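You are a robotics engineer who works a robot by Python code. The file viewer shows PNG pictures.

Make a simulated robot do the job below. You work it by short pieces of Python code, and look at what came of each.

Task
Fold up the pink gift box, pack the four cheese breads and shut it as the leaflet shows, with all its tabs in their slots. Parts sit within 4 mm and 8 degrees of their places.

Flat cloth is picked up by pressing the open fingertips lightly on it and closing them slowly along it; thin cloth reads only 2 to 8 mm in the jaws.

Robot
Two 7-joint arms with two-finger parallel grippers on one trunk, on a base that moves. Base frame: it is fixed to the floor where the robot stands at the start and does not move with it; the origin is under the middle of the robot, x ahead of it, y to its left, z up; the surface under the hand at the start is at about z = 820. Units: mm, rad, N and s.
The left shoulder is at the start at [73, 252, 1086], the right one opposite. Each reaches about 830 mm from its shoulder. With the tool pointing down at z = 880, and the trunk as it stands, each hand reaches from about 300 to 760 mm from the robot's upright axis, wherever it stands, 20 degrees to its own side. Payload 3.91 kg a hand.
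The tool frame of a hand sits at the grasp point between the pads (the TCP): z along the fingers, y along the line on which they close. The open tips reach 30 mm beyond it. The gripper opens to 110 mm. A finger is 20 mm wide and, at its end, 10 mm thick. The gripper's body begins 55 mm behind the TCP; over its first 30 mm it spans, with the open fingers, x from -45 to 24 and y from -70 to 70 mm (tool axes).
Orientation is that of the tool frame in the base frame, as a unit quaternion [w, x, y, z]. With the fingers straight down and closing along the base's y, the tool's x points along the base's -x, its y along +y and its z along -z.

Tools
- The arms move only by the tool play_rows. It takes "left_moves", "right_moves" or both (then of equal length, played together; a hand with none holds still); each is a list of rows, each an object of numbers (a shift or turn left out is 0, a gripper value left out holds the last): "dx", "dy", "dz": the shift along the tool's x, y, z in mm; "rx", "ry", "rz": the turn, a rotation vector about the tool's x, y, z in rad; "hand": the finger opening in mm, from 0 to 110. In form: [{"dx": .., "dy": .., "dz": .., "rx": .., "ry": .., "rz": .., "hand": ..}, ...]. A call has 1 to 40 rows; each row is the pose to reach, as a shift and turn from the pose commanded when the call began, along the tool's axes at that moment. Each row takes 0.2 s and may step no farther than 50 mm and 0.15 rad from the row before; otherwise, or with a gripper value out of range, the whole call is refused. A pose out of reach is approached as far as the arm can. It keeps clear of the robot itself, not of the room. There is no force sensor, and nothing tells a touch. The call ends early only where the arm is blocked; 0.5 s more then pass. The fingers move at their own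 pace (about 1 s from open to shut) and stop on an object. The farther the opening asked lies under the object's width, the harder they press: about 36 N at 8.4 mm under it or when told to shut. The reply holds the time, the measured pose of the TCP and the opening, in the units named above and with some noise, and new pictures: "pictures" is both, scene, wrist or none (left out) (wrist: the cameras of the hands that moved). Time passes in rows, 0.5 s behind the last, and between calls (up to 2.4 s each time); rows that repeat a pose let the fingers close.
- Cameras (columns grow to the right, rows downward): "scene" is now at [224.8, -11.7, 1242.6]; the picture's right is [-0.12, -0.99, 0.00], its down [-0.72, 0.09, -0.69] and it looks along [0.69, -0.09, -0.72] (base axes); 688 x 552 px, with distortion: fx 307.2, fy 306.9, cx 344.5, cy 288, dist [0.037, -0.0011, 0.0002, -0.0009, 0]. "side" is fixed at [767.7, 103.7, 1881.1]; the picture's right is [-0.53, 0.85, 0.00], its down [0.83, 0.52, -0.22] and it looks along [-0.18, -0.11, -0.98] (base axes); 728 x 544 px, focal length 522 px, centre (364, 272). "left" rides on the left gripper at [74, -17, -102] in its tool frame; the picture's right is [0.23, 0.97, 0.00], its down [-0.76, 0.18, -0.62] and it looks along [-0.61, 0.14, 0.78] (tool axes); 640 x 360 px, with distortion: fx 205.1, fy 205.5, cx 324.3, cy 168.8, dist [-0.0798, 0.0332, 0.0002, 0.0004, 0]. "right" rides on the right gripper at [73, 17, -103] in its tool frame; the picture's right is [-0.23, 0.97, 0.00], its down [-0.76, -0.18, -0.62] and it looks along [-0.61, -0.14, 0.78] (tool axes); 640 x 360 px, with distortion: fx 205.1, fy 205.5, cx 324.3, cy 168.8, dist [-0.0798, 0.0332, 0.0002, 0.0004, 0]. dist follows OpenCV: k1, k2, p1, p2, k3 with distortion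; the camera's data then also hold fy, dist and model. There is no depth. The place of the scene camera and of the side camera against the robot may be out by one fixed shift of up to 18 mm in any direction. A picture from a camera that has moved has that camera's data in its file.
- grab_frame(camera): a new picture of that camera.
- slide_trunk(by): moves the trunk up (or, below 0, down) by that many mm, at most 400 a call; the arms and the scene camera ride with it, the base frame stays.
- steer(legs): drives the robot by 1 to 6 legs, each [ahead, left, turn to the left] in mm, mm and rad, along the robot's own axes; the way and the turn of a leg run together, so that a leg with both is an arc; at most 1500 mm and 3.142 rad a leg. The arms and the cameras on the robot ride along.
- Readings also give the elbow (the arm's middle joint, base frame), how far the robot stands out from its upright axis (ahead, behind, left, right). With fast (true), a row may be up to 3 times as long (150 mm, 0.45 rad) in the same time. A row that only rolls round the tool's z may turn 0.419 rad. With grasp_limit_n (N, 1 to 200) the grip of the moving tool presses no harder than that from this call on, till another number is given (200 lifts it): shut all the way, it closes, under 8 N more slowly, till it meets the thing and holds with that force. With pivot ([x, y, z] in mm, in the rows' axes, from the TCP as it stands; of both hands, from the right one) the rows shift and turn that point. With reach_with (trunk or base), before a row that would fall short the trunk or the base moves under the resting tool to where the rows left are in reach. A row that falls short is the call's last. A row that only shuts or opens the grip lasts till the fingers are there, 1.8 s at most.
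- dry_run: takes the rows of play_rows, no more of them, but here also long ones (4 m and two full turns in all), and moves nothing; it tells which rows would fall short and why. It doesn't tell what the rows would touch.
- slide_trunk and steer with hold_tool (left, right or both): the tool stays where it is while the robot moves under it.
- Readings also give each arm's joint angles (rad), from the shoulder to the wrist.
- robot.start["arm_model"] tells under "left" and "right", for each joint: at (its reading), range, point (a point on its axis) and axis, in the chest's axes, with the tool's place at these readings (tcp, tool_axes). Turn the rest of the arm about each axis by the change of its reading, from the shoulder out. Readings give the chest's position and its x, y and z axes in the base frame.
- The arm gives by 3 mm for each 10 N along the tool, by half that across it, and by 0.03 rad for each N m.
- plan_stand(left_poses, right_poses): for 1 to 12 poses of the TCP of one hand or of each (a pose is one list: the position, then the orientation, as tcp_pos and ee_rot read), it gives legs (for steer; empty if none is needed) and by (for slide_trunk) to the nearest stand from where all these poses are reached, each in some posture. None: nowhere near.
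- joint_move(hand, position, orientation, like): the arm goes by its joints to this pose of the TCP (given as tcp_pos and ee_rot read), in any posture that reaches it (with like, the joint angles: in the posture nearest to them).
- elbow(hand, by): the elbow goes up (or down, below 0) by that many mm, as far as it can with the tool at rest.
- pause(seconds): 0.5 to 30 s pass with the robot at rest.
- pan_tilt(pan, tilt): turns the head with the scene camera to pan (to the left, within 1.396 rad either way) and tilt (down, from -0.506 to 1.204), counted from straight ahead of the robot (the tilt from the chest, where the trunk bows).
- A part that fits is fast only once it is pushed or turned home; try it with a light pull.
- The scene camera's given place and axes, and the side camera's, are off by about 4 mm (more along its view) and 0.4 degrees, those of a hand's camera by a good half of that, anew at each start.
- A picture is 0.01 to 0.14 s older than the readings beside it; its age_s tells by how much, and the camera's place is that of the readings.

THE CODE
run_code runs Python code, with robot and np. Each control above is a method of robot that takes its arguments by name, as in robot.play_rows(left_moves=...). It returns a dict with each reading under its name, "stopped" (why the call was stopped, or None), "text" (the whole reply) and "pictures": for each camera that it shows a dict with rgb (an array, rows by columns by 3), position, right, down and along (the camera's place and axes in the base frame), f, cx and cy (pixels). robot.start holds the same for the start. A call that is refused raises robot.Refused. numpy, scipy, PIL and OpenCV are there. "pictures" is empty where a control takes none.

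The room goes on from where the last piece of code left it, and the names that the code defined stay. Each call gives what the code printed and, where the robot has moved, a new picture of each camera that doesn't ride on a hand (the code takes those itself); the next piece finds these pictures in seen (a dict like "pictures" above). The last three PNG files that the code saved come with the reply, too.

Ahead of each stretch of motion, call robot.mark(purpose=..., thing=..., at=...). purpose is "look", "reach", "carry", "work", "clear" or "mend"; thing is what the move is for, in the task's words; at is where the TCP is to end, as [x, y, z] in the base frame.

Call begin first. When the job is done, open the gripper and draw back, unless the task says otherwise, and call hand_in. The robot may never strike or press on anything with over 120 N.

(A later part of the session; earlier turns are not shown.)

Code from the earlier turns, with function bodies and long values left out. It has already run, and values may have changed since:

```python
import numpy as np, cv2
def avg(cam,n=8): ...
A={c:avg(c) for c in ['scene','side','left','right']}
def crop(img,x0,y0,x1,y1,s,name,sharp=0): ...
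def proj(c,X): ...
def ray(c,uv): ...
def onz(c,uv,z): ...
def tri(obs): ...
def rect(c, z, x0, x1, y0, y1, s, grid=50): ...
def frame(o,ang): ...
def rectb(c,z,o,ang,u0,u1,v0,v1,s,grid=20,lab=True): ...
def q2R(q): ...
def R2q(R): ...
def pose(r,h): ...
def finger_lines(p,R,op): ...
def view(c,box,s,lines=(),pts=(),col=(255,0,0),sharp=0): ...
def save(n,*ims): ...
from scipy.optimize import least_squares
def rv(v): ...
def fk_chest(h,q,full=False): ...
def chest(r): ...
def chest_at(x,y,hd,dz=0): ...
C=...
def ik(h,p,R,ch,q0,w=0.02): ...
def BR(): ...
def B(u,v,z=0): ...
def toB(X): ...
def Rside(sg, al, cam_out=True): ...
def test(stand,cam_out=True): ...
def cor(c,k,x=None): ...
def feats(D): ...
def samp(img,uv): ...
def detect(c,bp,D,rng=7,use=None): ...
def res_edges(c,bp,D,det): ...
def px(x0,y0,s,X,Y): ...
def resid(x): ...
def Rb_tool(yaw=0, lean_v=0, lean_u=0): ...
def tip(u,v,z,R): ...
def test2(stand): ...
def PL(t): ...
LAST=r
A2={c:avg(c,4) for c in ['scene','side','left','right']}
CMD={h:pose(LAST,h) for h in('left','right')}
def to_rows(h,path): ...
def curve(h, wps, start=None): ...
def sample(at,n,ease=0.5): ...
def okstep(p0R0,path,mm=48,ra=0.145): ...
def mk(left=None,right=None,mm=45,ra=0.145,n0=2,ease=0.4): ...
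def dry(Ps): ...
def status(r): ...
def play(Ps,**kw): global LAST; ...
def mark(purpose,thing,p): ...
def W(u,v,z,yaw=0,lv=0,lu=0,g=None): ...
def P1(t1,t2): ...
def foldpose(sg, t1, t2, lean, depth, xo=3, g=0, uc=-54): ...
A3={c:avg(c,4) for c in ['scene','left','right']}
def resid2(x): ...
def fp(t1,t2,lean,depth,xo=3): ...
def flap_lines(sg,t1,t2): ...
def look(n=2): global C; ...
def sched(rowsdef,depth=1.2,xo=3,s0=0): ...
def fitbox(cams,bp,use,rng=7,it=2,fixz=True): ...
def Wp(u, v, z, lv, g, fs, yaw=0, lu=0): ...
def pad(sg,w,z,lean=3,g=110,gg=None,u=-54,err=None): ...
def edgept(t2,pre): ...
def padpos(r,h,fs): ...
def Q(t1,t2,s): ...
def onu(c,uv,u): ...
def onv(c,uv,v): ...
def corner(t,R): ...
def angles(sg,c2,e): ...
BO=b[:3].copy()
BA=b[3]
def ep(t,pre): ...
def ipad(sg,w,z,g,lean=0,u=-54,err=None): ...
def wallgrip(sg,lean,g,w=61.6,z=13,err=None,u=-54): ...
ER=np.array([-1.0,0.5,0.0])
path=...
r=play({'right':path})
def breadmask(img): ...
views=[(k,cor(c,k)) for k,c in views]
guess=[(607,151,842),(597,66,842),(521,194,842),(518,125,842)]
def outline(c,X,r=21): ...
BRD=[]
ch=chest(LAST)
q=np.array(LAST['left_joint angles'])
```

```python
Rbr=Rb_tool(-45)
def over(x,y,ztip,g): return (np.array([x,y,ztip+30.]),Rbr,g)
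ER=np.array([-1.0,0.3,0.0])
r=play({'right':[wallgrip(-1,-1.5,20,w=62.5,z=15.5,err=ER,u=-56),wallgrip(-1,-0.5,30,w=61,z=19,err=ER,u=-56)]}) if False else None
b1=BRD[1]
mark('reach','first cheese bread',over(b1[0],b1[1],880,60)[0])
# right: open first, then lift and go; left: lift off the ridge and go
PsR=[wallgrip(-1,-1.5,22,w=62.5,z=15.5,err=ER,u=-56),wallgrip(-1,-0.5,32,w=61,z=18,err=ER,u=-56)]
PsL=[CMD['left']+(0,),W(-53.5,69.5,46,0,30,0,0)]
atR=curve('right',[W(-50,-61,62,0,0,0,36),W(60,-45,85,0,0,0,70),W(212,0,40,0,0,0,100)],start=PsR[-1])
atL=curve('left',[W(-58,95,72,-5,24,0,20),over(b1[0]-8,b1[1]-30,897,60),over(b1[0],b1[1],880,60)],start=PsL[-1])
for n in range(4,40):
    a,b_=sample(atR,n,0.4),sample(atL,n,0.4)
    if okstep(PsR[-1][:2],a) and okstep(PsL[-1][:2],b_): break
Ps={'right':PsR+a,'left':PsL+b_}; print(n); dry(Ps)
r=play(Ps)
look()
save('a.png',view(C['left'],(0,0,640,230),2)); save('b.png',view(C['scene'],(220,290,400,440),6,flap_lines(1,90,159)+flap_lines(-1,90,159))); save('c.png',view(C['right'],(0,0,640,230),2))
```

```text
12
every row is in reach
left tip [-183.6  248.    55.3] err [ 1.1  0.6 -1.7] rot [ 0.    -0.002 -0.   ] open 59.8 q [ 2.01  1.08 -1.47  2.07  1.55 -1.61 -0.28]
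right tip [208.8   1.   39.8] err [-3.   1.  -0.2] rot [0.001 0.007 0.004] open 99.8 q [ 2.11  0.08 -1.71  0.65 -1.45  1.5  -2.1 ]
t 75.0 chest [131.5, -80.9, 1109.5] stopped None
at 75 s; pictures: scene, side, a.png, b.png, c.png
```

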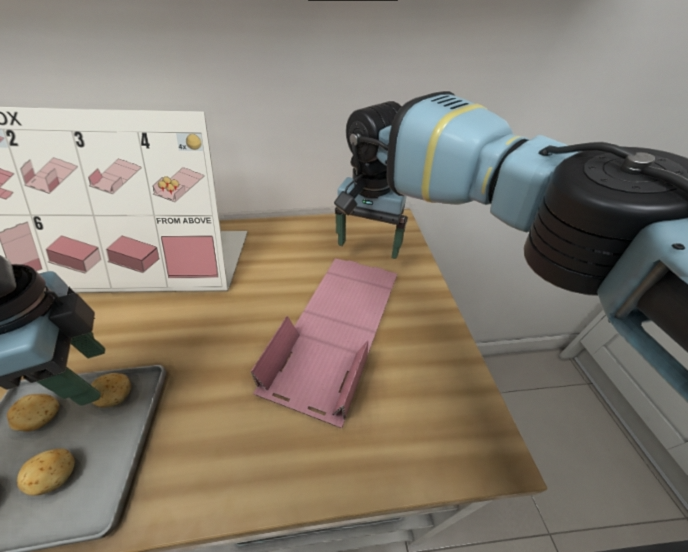

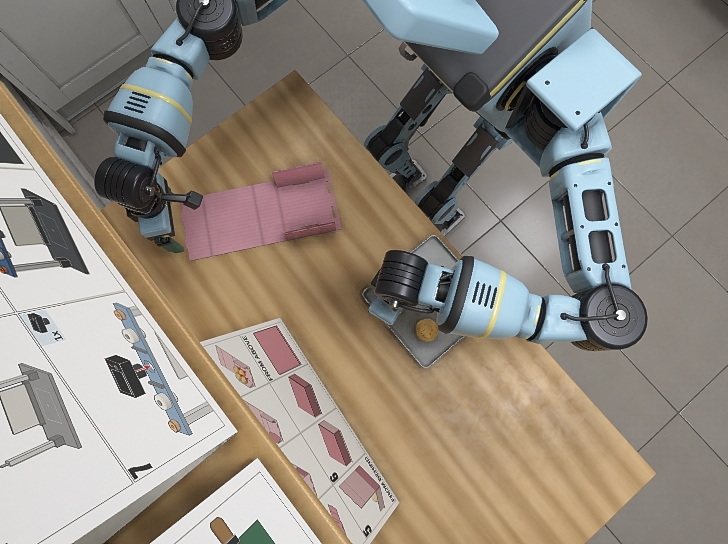

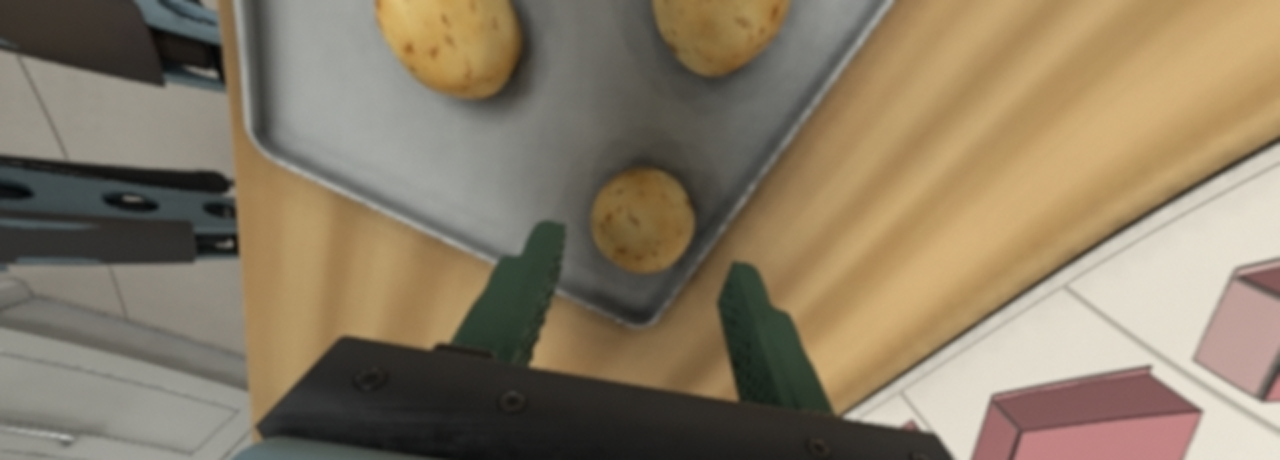

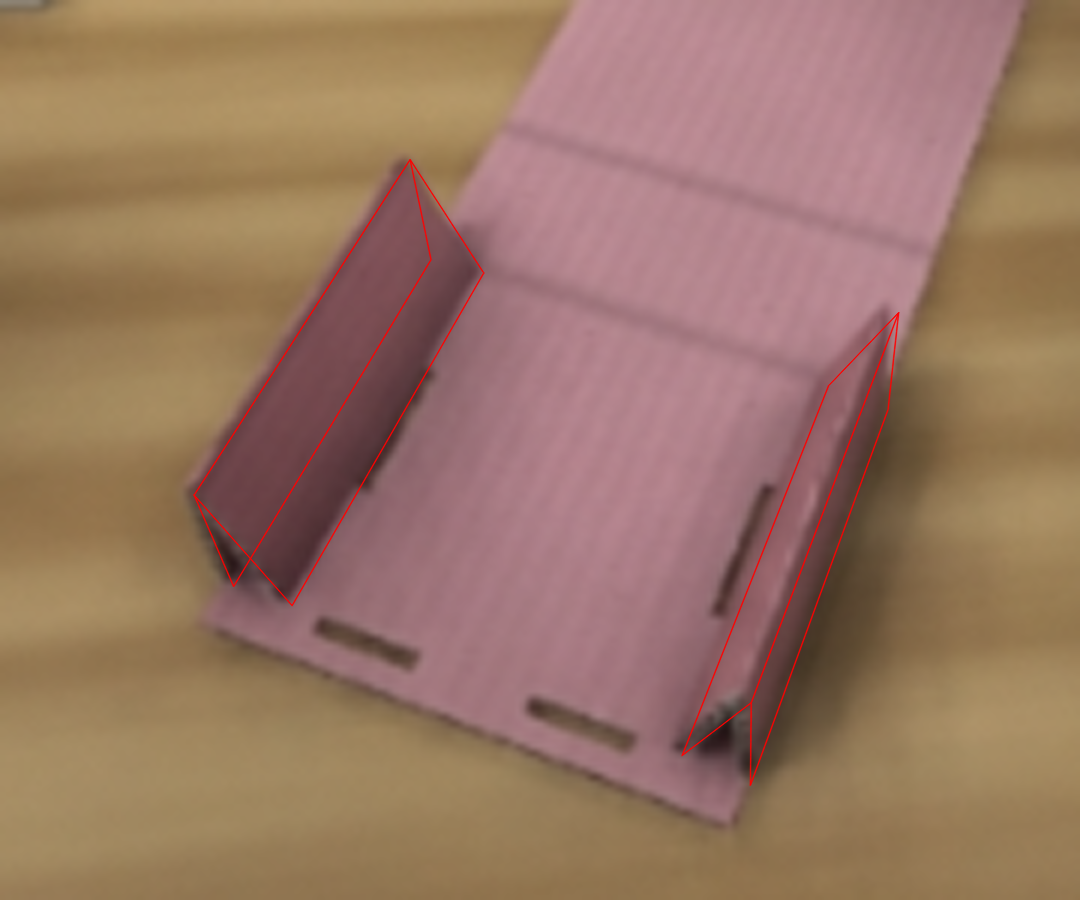

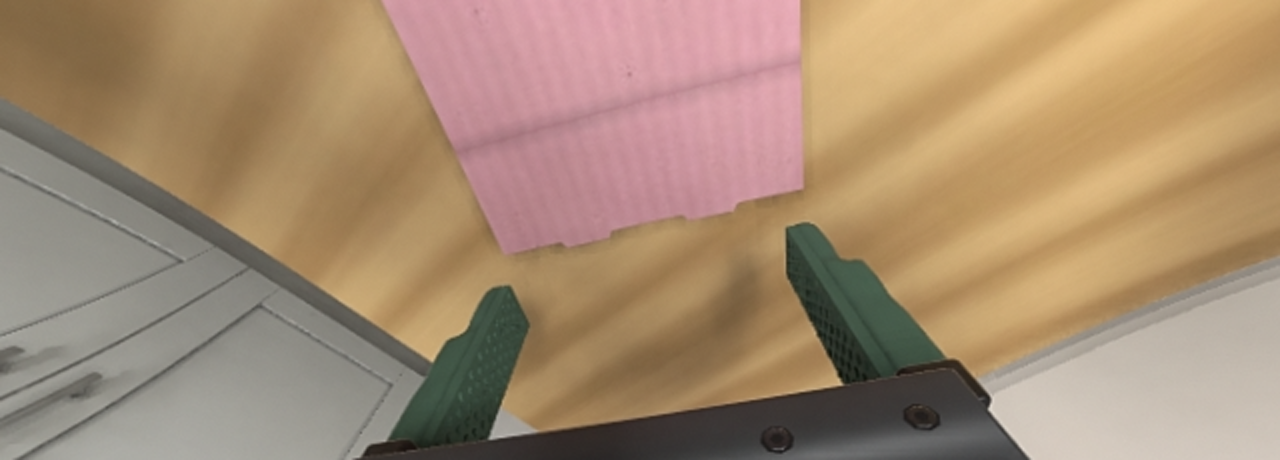

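```python
def outline2(c,X,rmin=12,rmax=31):
    d=X-c['position']; d/=np.linalg.norm(d); a=np.cross(d,[0,0,1.]); a/=np.linalg.norm(a); b=np.cross(a,d)
    out=[]; ts=np.arange(rmin,rmax,0.2)
    for an in np.linspace(0,2*np.pi,48,endpoint=False):
        e=a*np.cos(an)+b*np.sin(an); uv=proj(c,X+ts[:,None]*e); H,W_=c['rgb'].shape[:2]
        if uv.min()<1 or uv[:,0].max()>W_-2 or uv[:,1].max()>H-2: continue
        p=samp(c['rgb'],uv); y=(p[:,1]-p[:,2]); ys=y/p.max(1)
        if ys[:5].mean()<0.2 or ys[-6:].mean()>0.08 or (p[:,1]-p[:,0]).max()>8: continue
        j0=np.argmax(ys<0.1); hi=y[max(j0-18,0):max(j0-10,1)].mean(); lo=y[min(j0+6,len(y)-3):min(j0+14,len(y))].mean()
        j=max(j0-12,0)+np.argmax(y[max(j0-12,0):]<(hi+lo)/2); out.append((ray(c,uv[j]),uv[j]))
    return out
def findbread(c,X0,r=None,rmax=31):
    x=np.r_[X0[:2],22.5]
    for it in range(3):
        O=outline2(c,np.r_[x[:2],X0[2]],rmax=rmax)
        if len(O)<8: print('few',len(O)); return None
        Dd=np.array([o[0] for o in O])
        def f(x): return np.r_[np.linalg.norm(np.cross(c['position']-np.r_[x[:2],X0[2]],Dd),axis=1)-x[2],(x[2]-22.3)*(0.5 if r is None else 5)]
        s=least_squares(f,x,loss='soft_l1',f_scale=0.5); x=s.x
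    print('bread',np.round(x,1),len(O),round(float(np.std(s.fun)),2)); return np.r_[x[:2],X0[2]]
for x in BRD: findbread(C['left'],x[:3])
for x in BRD: findbread(cor(A['side'],'side'),x[:3])
X,e=tri([(C['left'],np.array([643,324])/2),(C['scene'],np.array([164.5,367.])),(cor(A['side'],'side'),px(355,228,7,50,467))]); print('rim',X,e)
save('a.png',view(C['scene'],(148,160,210,206),20,sharp=1.2))
```

```text
bread [602.7 159.8  22.5] 14 0.45
bread [593.7  76.8  23.4] 22 0.33
few 0
bread [515.7 133.9  23.2] 26 1.42
bread [604.4 161.   23.3] 48 0.44
bread [595.4  76.1  23.3] 48 0.46
bread [520.  203.4  23.4] 48 0.47
bread [515.3 133.6  23.3] 48 0.58
rim [609.3574348   12.73158967 829.35570962] [array([1.7, 0.4]), array([-0.5,  0.9]), array([-0.1, -0.7])]
at 75 s; pictures: a.png
```

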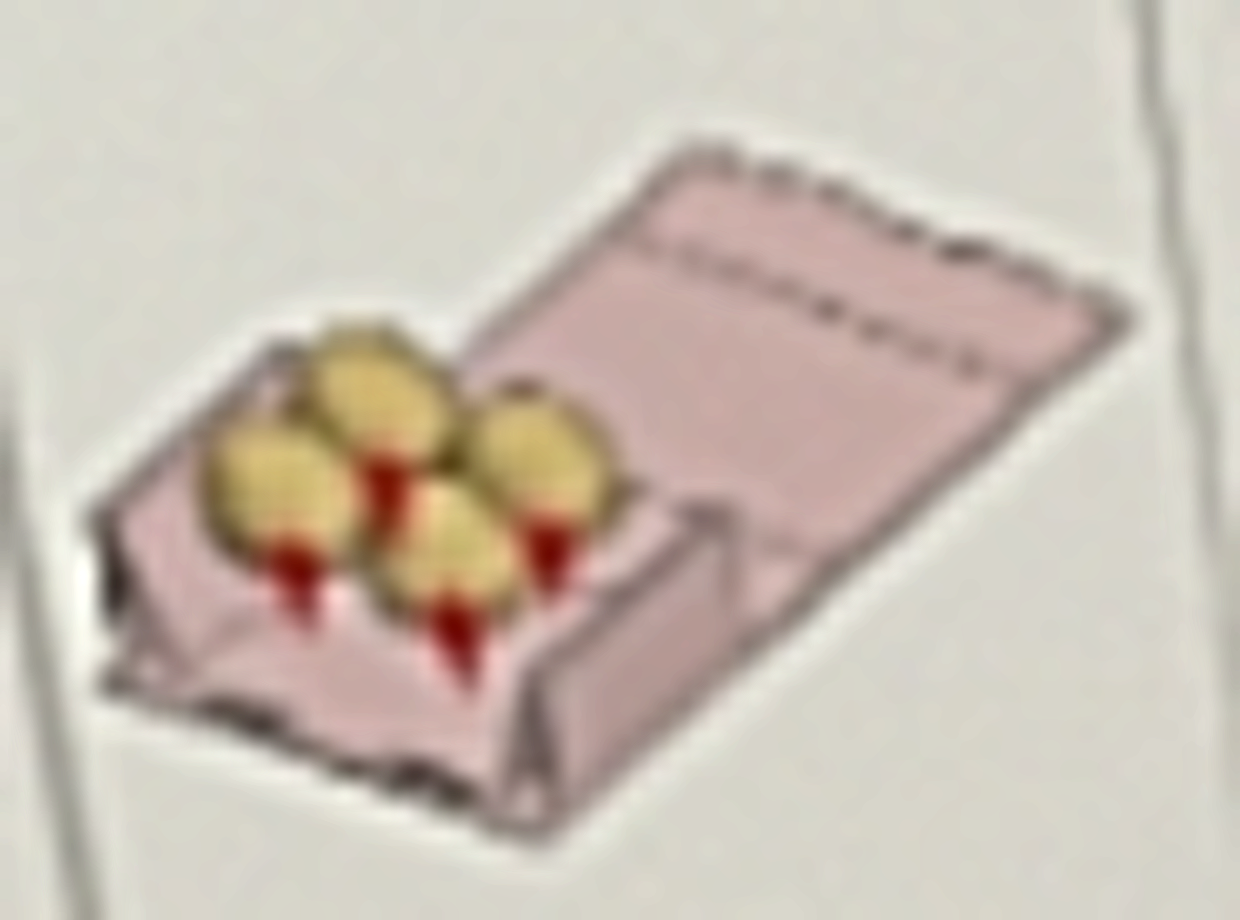

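```python
def grip(x,y,err,ztip=837.5,pre=None,yaw=-45):
    e=BR()@err; R=Rb_tool(yaw); p=np.array([x,y,ztip+30])-e
    Ps=mk(left=(pre or [])+[(p+[0,0,14],R,58),(p,R,56)],mm=40,n0=3,ease=0.7)
    mark('reach','cheese bread',p)
    Ps['left'].append((p,R,36)); return Ps
Ps=grip(594.6,76.3,np.array([1.1,0.6,-1.2])); print(len(Ps['left']))
r=play(Ps,grasp_limit_n=6); print(r['left_tcp_pos'])
look()
X=findbread(C['left'],np.array([594.6,76.3,840]))
save('a.png',view(C['left'],(220,50,440,200),5))
```

```text
4
left tip [-186.3  246.9   15.6] err [ 1.   0.4 -0.1] rot [ 0.002  0.    -0.   ] open 43.3 q [ 1.93  1.08 -1.5   2.08  1.47 -1.54 -0.28]
right tip [209.    1.1  39.8] err [-2.8  1.  -0.2] rot [0.001 0.007 0.004] open 99.8 q [ 2.11  0.08 -1.71  0.65 -1.45  1.5  -2.1 ]
t 78.2 chest [131.5, -80.9, 1109.5] stopped None
[594.4, 76.2, 868.6]
bread [592.8  74.   21.9] 8 0.24
at 78 s; pictures: scene, side, a.png
```

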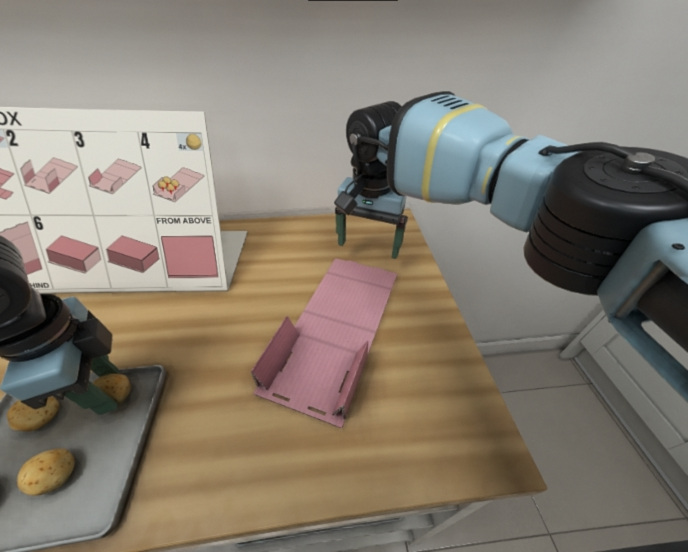

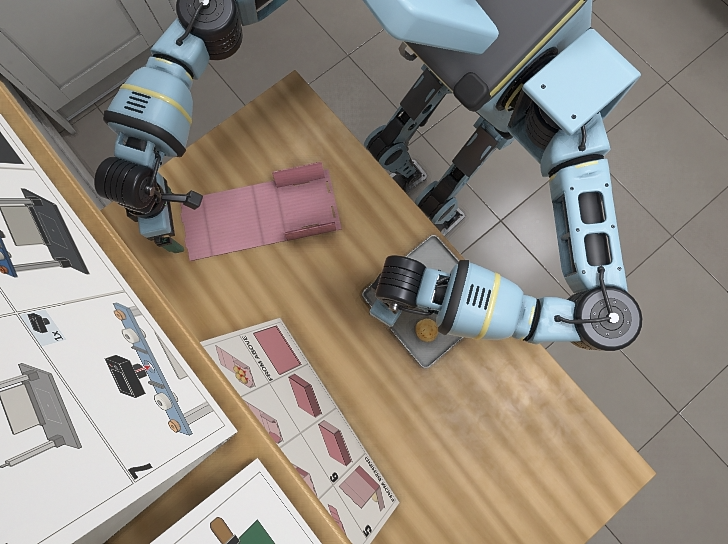

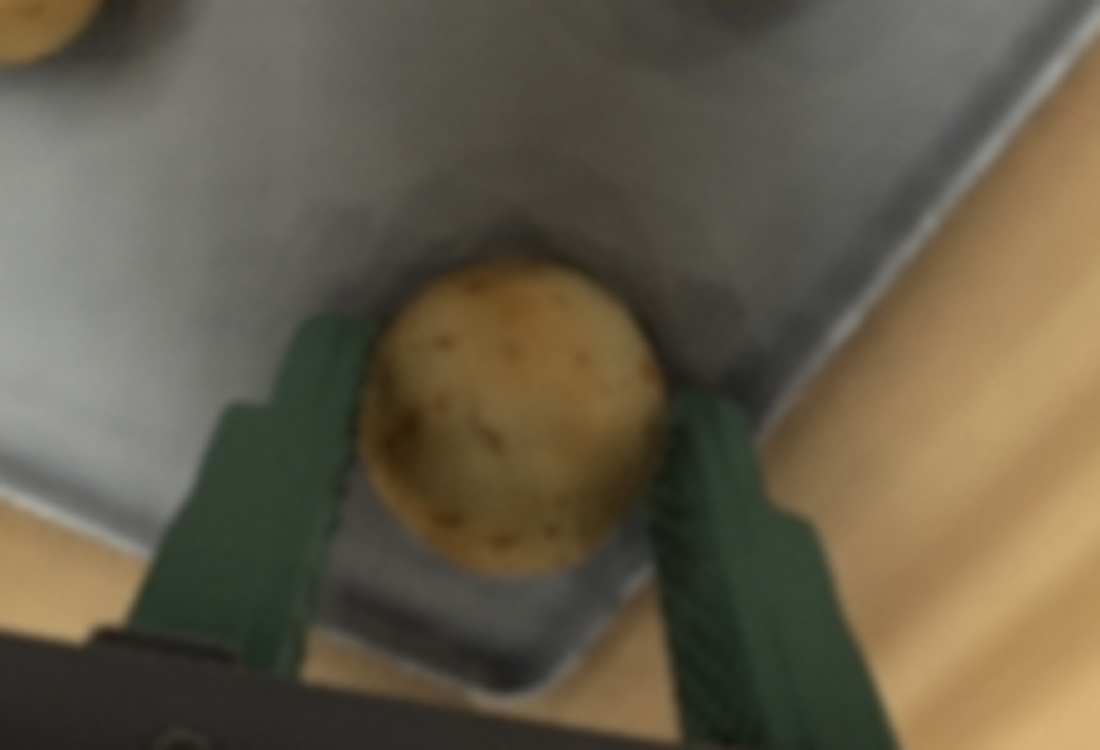

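```python
def inhand(c,r,uv,z):
    X=onz(c,uv,z); p,R=pose(r,'left'); o=R.T@(X-p); print('in hand',np.round(o,1)); return o
o=inhand(C['left'],r,px(220,50,5,515,418),840)
for cams in(['right'],['side'],['scene']):
    bb=fitbox(cams,np.r_[BO,BA],lambda p:(p[0]>-3 and abs(p[1])<69 and not(p[0]<25 and abs(p[1])>40)) or p[0]<-110); print('   ',toB(bb[:3]))
TGT={'BR':(-28.5,-25.3,-55),'FL':(-79,25.3,-55),'BL':(-29.3,25,-47),'FR':(-78.2,-25,-47)}
def placepose(name,z,o,err,g):
    u,v,yaw=TGT[name]; R=Rb_tool(yaw); p=B(u,v,z)-R@np.array([o[0],o[1],30])-BR()@err; return (p,R,g)
def carry(name,o,err,zh):
    p0,R0=CMD['left']; e=placepose(name,zh,o,err,36); top=BO[2]+30+74
    d=e[0]-p0; d[2]=0; d/=np.linalg.norm(d); Rm=Rb_tool((TGT[name][2]-45)/2)
    a=p0+d*6; a[2]=p0[2]+32; b_=p0+d*75; b_[2]=top+3; c_=e[0]-d*55; c_[2]=top+2; d_=e[0]-d*3; d_[2]=top-18
    mark('carry','cheese bread',e[0])
    return mk(left=[(a,R0,36),(b_,Rm,36),(c_,e[1],36),(d_,e[1],36),e],mm=48,ease=0.45)
Ps=carry('BR',np.array([0.,0,0])+[np.clip(o[0],-3,3),0,0],np.array([0,-0.8,0.5]),28); print(len(Ps['left']),[np.round(toB(p-[0,0,30]),0).tolist() for p,R,g in Ps['left']]); dry(Ps)
```

```text
in hand [-0.4 -1.7 28.6]
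{'right': (20, 0.47)} [ 548.  -227.4  823. ] -45.757762985572015
    [-0.66703733  2.14295687  0.        ]
{'side': (50, 0.09)} [ 546.4 -228.8  823. ] -45.58926394314166
    [-0.79110791 -0.03695059  0.        ]
{'scene': (54, 0.06)} [ 548.4 -227.9  823. ] -45.54929640967599
    [-0.02338378  2.04372313  0.        ]
10 [[-185.0, 243.0, 43.0], [-176.0, 227.0, 63.0], [-154.0, 190.0, 76.0], [-132.0, 153.0, 77.0], [-109.0, 113.0, 77.0], [-85.0, 73.0, 77.0], [-63.0, 35.0, 76.0], [-42.0, -2.0, 71.0], [-30.0, -22.0, 54.0], [-29.0, -24.0, 28.0]]
every row is in reach
at 78 s; pictures: scene, side
```

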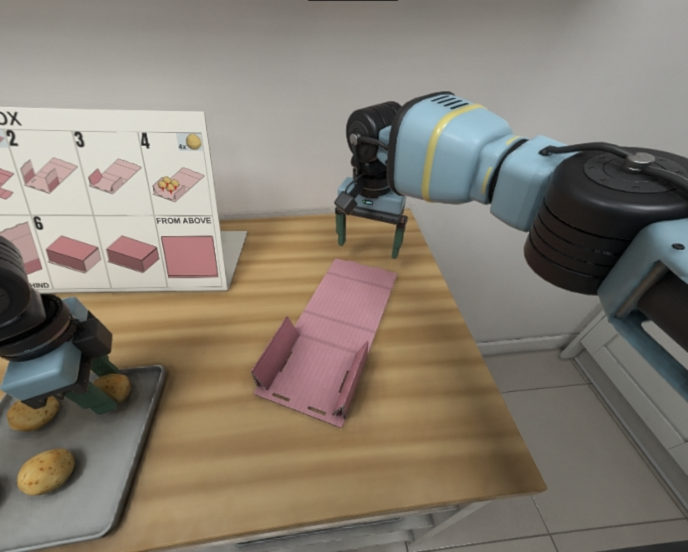

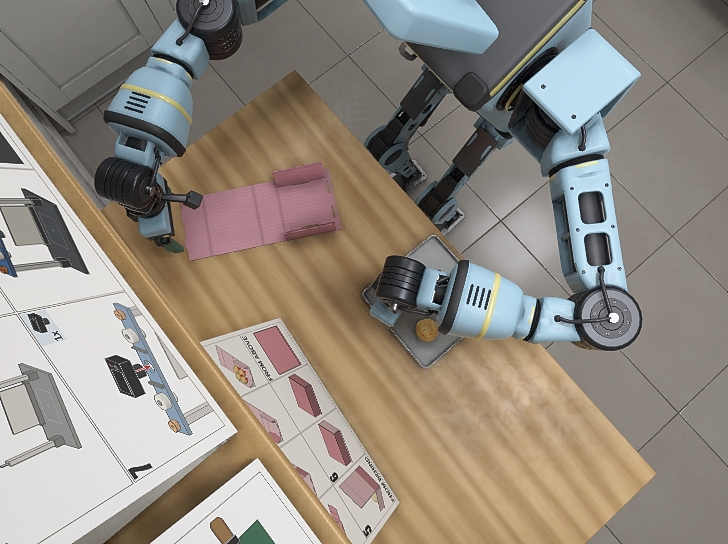

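```python
BO=B(-0.5,0.8,0); BA=np.radians(-45.6)
o=np.array([-0.4,0,0]); Ps=carry('BR',o,np.array([0,-0.8,0.5]),28)
r=play(Ps)
look()
def baselines():
    L=[]
    for a,b_ in[((0,-68),(0,68)),((-117,-68),(-117,68)),((48.9,-68),(48.9,68)),((0,68),(150,68)),((0,-68),(150,-68))]: L.append((B(*a),B(*b_)))
    for s in(1,-1):
        for (u0,u1,v0,v1) in[(-72,-35,46.5,53.3),(-109.8,-105.4,15,41.7)]:
            q=[(u0,s*v0),(u1,s*v0),(u1,s*v1),(u0,s*v1)]; L+=[(B(*q[i]),B(*q[(i+1)%4])) for i in range(4)]
    return L
save('a.png',view(C['left'],(140,0,520,200),3.5,baselines()+flap_lines(1,90,159.5)+flap_lines(-1,90,159.5)))
bb=fitbox(['left'],np.r_[BO,BA],lambda p:(p[0]>-3 and abs(p[1])<69) or p[0]<-110); print('   ',toB(bb[:3]))
```

```text
left tip [-29.1 -26.3  26.5] err [-0.3 -2.2 -1. ] rot [0.002 0.002 0.002] open 43.3 q [ 2.    0.18 -1.54  1.67  1.48 -1.59  0.05]
right tip [209.2  -0.7  40.2] err [-3.   1.1  0.2] rot [0.001 0.007 0.004] open 99.8 q [ 2.11  0.09 -1.7   0.65 -1.45  1.51 -2.1 ]
t 80.7 chest [131.9, -80.9, 1107.8] stopped None
{'left': (28, 0.38)} [ 544.3 -229.2  823. ] -45.59267844736864
    [-1.4753844  -2.63340019  0.        ]
at 81 s; pictures: scene, side, a.png
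```

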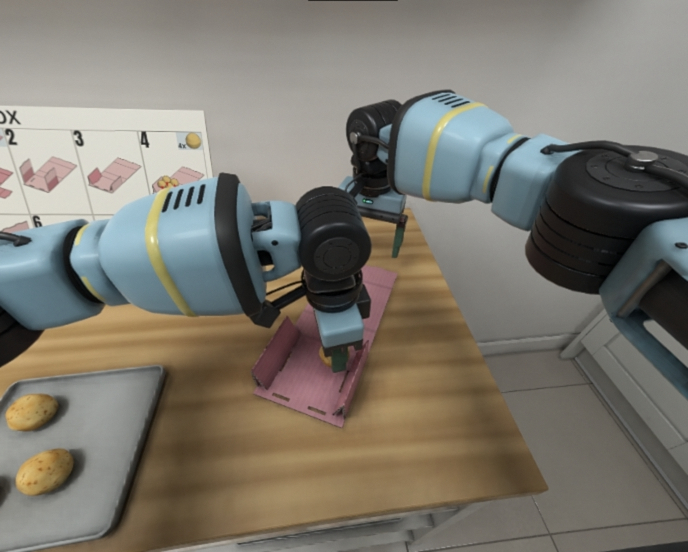

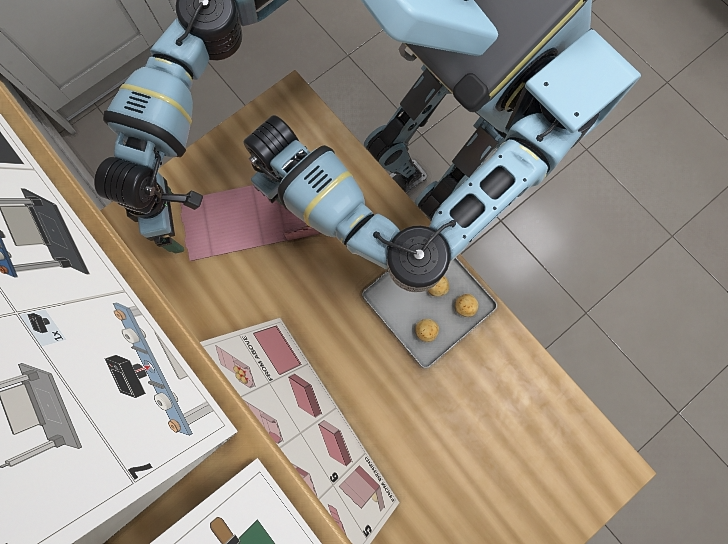

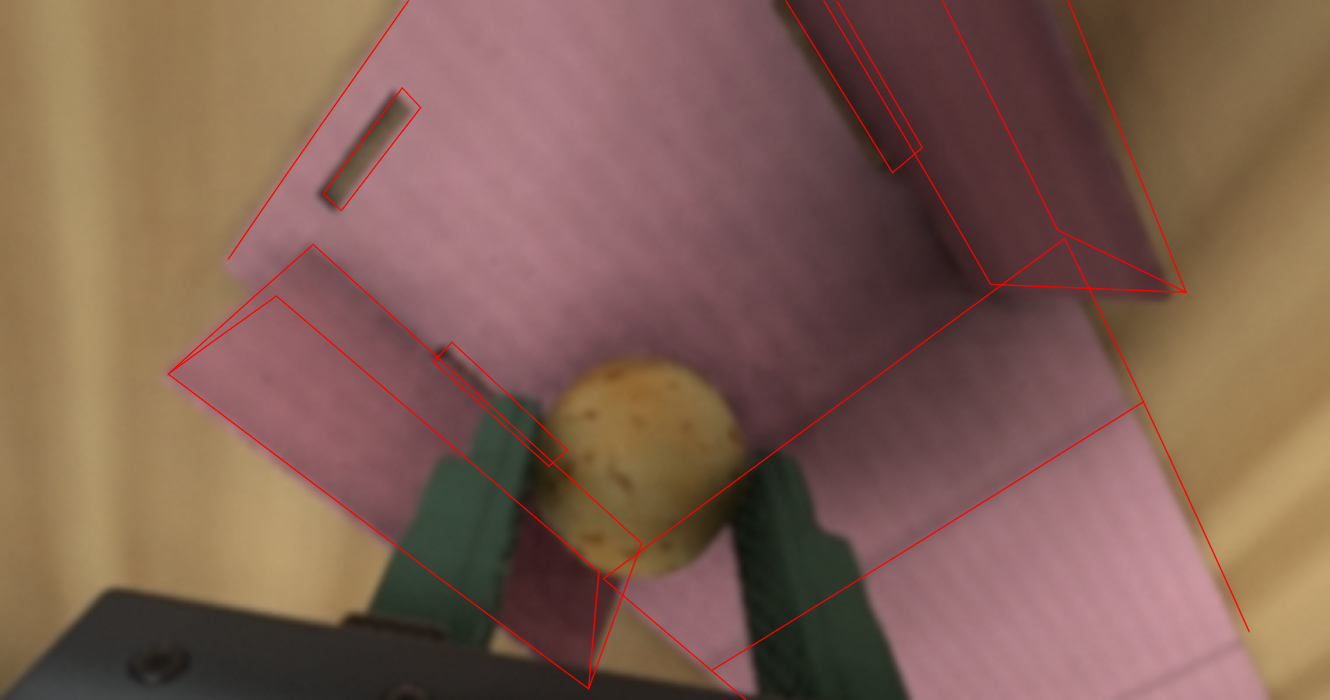

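```python
def setdown(dp,gopen,shift=np.zeros(3)):
    p0,R0=CMD['left']; p=p0+BR()@np.array(dp,float)
    mark('carry','cheese bread',p)
    path=[(p0+(p-p0)*t,R0,36) for t in(0.55,0.9,1.0)]+[(p,R0,gopen)]
    return play({'left':path})
def fetch(x,y,err,gopen):
    p0,R0=CMD['left']; R=Rb_tool(-45); p=np.array([x,y,867.8])-BR()@err; top=BO[2]+30+62
    d=p-p0; d[2]=0; d/=np.linalg.norm(d)
    a=p0.copy(); a[2]+=30; b_=p0+d*25; b_[2]=top; c_=p-d*45; c_[2]=top-2; d_=p-d*2; d_[2]=p[2]+28
    Ps=mk(left=[(a,R0,gopen),(b_,R0,gopen+3),(c_,R,60),(d_,R,60),(p,R,58)],mm=48,ease=0.45)
    print([np.round(toB(q-[0,0,30]),0).tolist() for q,R_,g in Ps['left']])
    Ps['left']+=[(p,R,58),(p,R,36)][1:]
    mark('reach','cheese bread',p); return play(Ps,grasp_limit_n=6)
r=setdown([0.3,0,-10.3],53)
r=fetch(515.2,133.7,np.array([0.8,0.4,-0.3]),53); print(r['left_tcp_pos'])
look()
save('a.png',view(C['left'],(220,50,440,200),5)); save('b.png',view(C['scene'],(220,290,400,440),6))
```

```text
left tip [-27.3 -25.4  17.2] err [ 1.2 -1.3  0. ] rot [0.002 0.002 0.002] open 53.4 q [ 1.98  0.18 -1.55  1.66  1.46 -1.58  0.04]
right tip [209.2  -0.8  40.1] err [-3.   1.   0.1] rot [0.001 0.007 0.004] open 99.8 q [ 2.11  0.09 -1.7   0.65 -1.45  1.51 -2.1 ]
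t 82.0 chest [131.9, -80.9, 1107.8] stopped None
[[-28.0, -24.0, 42.0], [-42.0, -11.0, 61.0], [-65.0, 12.0, 62.0], [-92.0, 39.0, 62.0], [-121.0, 69.0, 62.0], [-152.0, 100.0, 62.0], [-184.0, 132.0, 61.0], [-214.0, 162.0, 61.0], [-241.0, 189.0, 60.0], [-267.0, 216.0, 55.0], [-281.0, 229.0, 40.0], [-282.0, 230.0, 15.0]]
left tip [-282.1  231.7   14.6] err [-0.2  1.7 -0.5] rot [-0.002 -0.    -0.001] open 44.7 q [ 1.86  1.36 -1.49  2.39  1.44 -1.51 -0.24]
right tip [209.2  -0.8  40.1] err [-3.1  1.   0.1] rot [0.001 0.007 0.004] open 99.8 q [ 2.1   0.08 -1.71  0.65 -1.45  1.5  -2.1 ]
t 86.0 chest [130.9, -79.6, 1108.2] stopped None
[515.4, 135.3, 867.6]
at 86 s; pictures: scene, side, a.png, b.png
```

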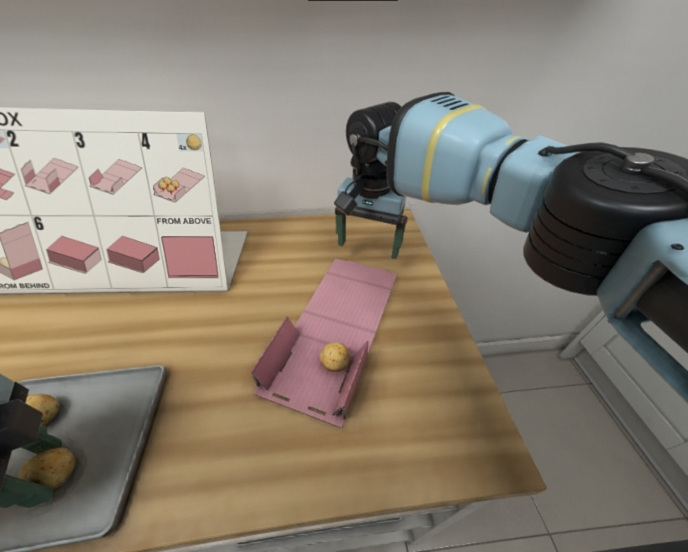

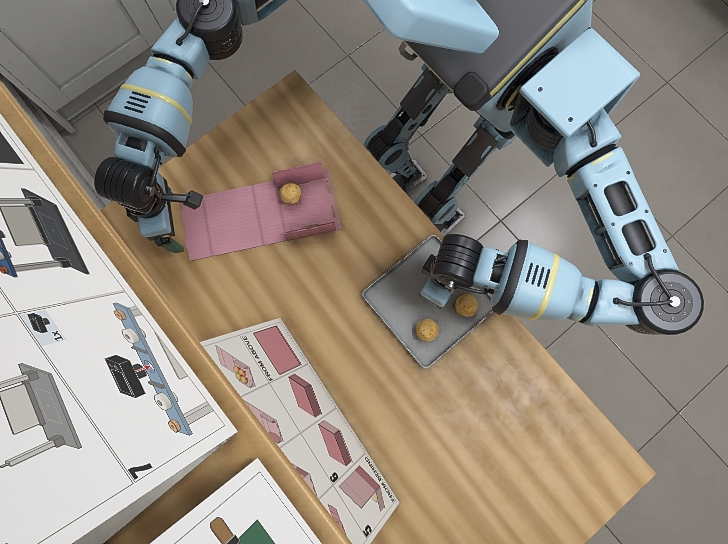

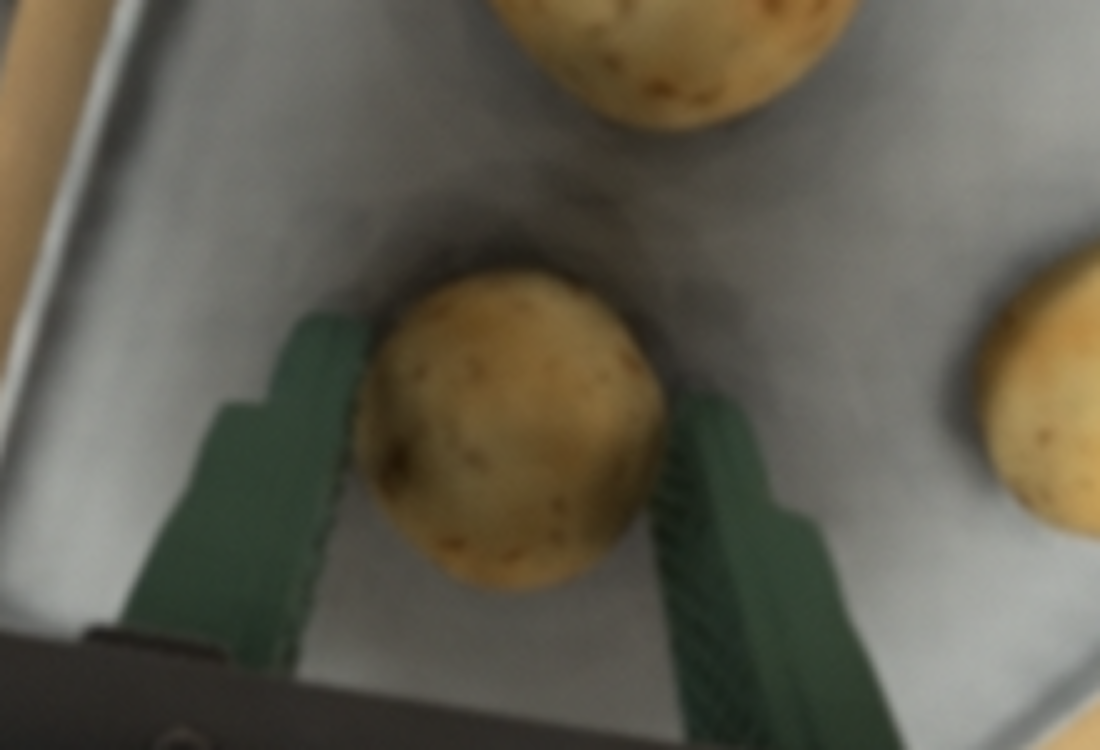

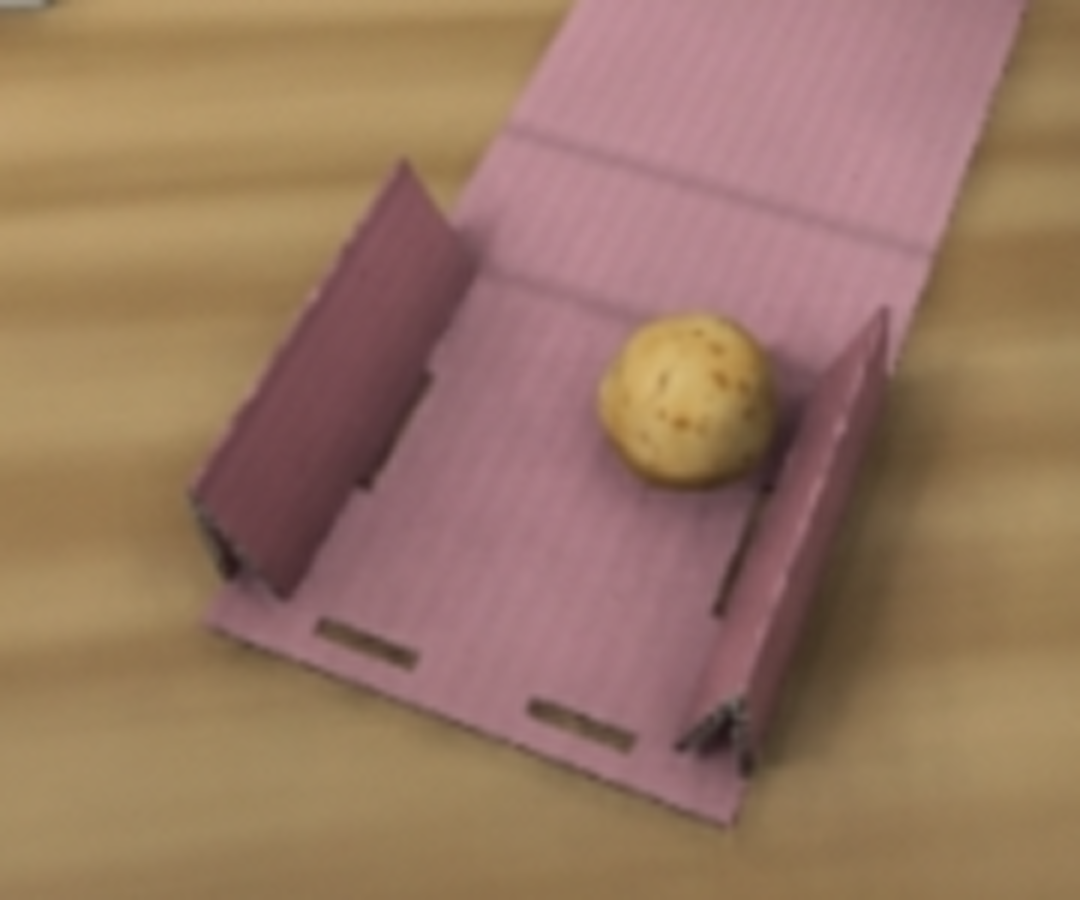

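```python
usebox=lambda p:(p[0]>20 and abs(p[1])<69) or p[0]<-110
def placed(names,cams=('side','scene'),z=18):
    for k in cams:
        bb=fitbox([k],np.r_[BO,BA],usebox); Rb=rv([0,0,bb[3]])
        for n in names:
            X=findbread(C[k],bb[:3]+Rb@np.array([TGT[n][0],TGT[n][1],z]),rmax=29)
            if X is not None: print('   ',k,n,np.round(Rb.T@(X-bb[:3]),1))
placed(['BR'])
o=inhand(C['left'],r,px(220,50,5,512,431),840)
```

```text
{'side': (44, 0.08)} [ 546.4 -228.8  823. ] -45.6029448140757
bread [ 509.4 -225.7   22.8] 48 0.5
    side BR [-28.1 -24.3  18. ]
{'scene': (48, 0.07)} [ 548.3 -227.9  823. ] -45.529092824978235
bread [ 510.9 -224.4   22.4] 48 0.42
    scene BR [-28.7 -24.2  18. ]
in hand [-2.4 -1.4 27.6]
at 86 s; pictures: none, as the robot has not moved
```

```python
Ps=carry('FL',o,np.array([1.5,0.9,-0.3]),27); print([np.round(toB(p-[0,0,30]),0).tolist() for p,R,g in Ps['left']])
r=play(Ps)
look()
def relhand(r,o,use=lambda p:(p[0]>-3 and abs(p[1])<69) or p[0]<-110):
    bb=fitbox(['left'],np.r_[B(-1.5,-2.5,0),BA],use); p,R=pose(r,'left'); X=p+R@np.array([o[0],o[1],30]); q=rv([0,0,bb[3]]).T@(X-bb[:3]); print('box',np.round(toB(bb[:3]),1),'bread over',np.round(q,1)); return q,bb
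q,bb=relhand(r,o)
save('a.png',view(C['left'],(140,0,520,200),3.5,baselines()+flap_lines(1,90,159.5)+flap_lines(-1,90,159.5)))
```

```text
[[-279.0, 228.0, 40.0], [-268.0, 217.0, 60.0], [-241.0, 189.0, 75.0], [-213.0, 160.0, 77.0], [-183.0, 130.0, 77.0], [-152.0, 99.0, 77.0], [-124.0, 71.0, 76.0], [-96.0, 42.0, 69.0], [-82.0, 29.0, 52.0], [-81.0, 27.0, 27.0]]
left tip [-79.5  28.8  28.1] err [1.2 1.6 0.8] rot [ 0.002 -0.002  0.005] open 44.7 q [ 2.    0.4  -1.55  1.91  1.48 -1.59  0.07]
right tip [209.2  -0.8  40.1] err [-3.1  1.   0.1] rot [0.001 0.007 0.004] open 99.8 q [ 2.11  0.08 -1.71  0.65 -1.45  1.5  -2.1 ]
t 89.0 chest [131.6, -79.5, 1107.8] stopped None
{'left': (17, 0.27)} [ 544.2 -229.9  823. ] -45.60461615557417
box [-1.  -3.1  0. ] bread over [-78.2  29.1  28.1]
at 89 s; pictures: scene, side, a.png
```

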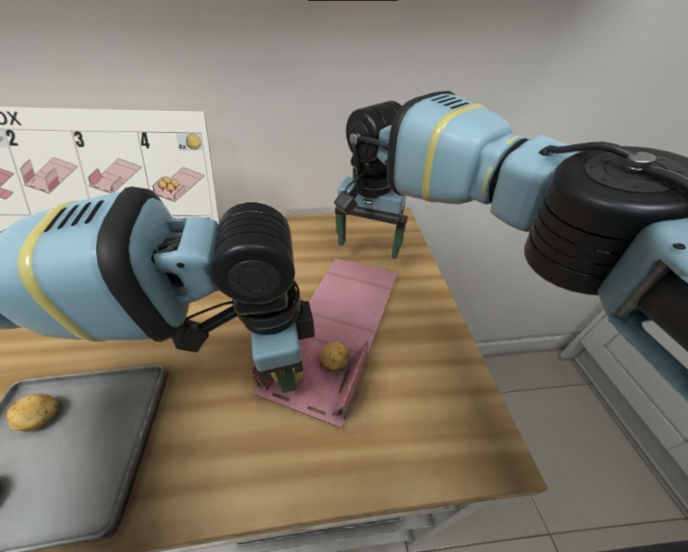

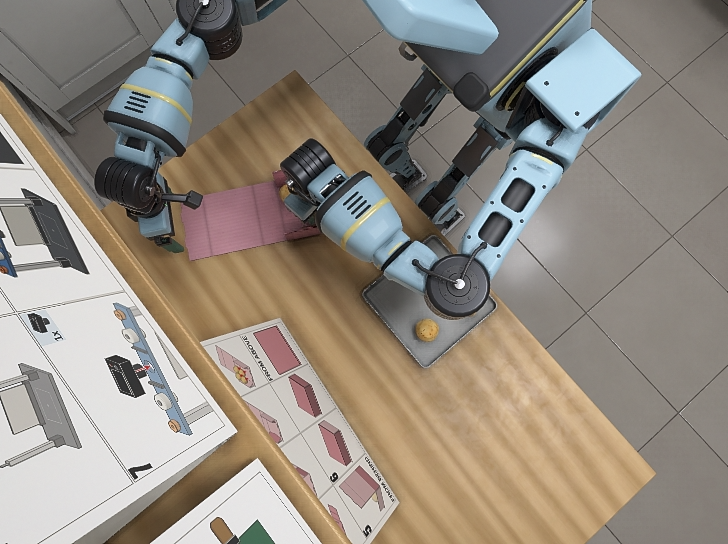

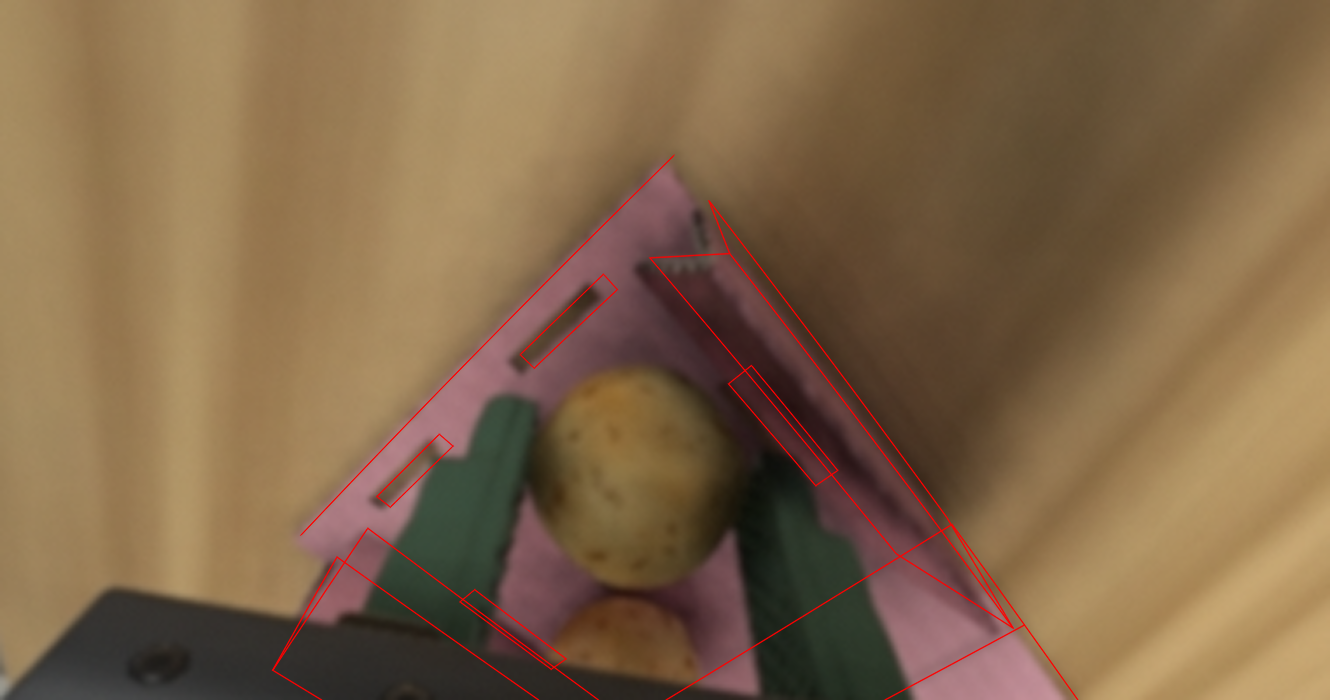

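```python
r=setdown([-0.6,-4.2,-11.8],51.5)
r=fetch(603.8,160.7,np.array([0.5,0.8,-0.4]),52); print(r['left_tcp_pos'])
look()
placed(['BR','FL'])
save('a.png',view(C['left'],(220,50,440,200),5)); save('b.png',view(C['scene'],(220,290,400,440),6))
```

```text
left tip [-81.5  24.2  16.3] err [-0.1  1.2  0.8] rot [ 0.002 -0.     0.005] open 51.4 q [ 1.98  0.39 -1.56  1.91  1.46 -1.57  0.08]
right tip [209.3  -0.8  40.1] err [-3.   1.   0.1] rot [0.001 0.007 0.004] open 99.8 q [ 2.11  0.08 -1.71  0.65 -1.45  1.5  -2.1 ]
t 90.1 chest [131.7, -79.5, 1107.8] stopped None
[[-81.0, 23.0, 41.0], [-91.0, 40.0, 61.0], [-107.0, 70.0, 62.0], [-126.0, 105.0, 62.0], [-147.0, 143.0, 62.0], [-169.0, 183.0, 61.0], [-190.0, 222.0, 61.0], [-209.0, 258.0, 60.0], [-228.0, 292.0, 56.0], [-238.0, 311.0, 40.0], [-239.0, 312.0, 15.0]]
left tip [-239.   311.9   16.8] err [-0.1 -0.1  1.6] rot [ 0.     0.    -0.001] open 45.1 q [ 1.88  1.3  -1.46  2.07  1.48 -1.52 -0.5 ]
right tip [209.2  -0.7  40.1] err [-3.   1.1  0.1] rot [0.001 0.007 0.004] open 99.8 q [ 2.1   0.08 -1.71  0.64 -1.45  1.5  -2.1 ]
t 93.8 chest [131.5, -80.3, 1110.0] stopped None
[602.8, 160.5, 869.8]
{'side': (44, 0.08)} [ 546.4 -228.8  823. ] -45.593625201751756
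bread [ 509.4 -225.6   22.9] 48 0.49
    side BR [-28.2 -24.2  18. ]
bread [ 507.7 -154.    22.6] 45 0.46
    side FL [-80.5  24.7  18. ]
{'scene': (48, 0.06)} [ 548.3 -227.8  823. ] -45.53672306741309
bread [ 510.9 -224.4   22.4] 48 0.47
    scene BR [-28.7 -24.3  18. ]
bread [ 509.3 -153.2   22.7] 48 0.46
    scene FL [-80.5  24.5  18. ]
at 94 s; pictures: scene, side, a.png, b.png
```

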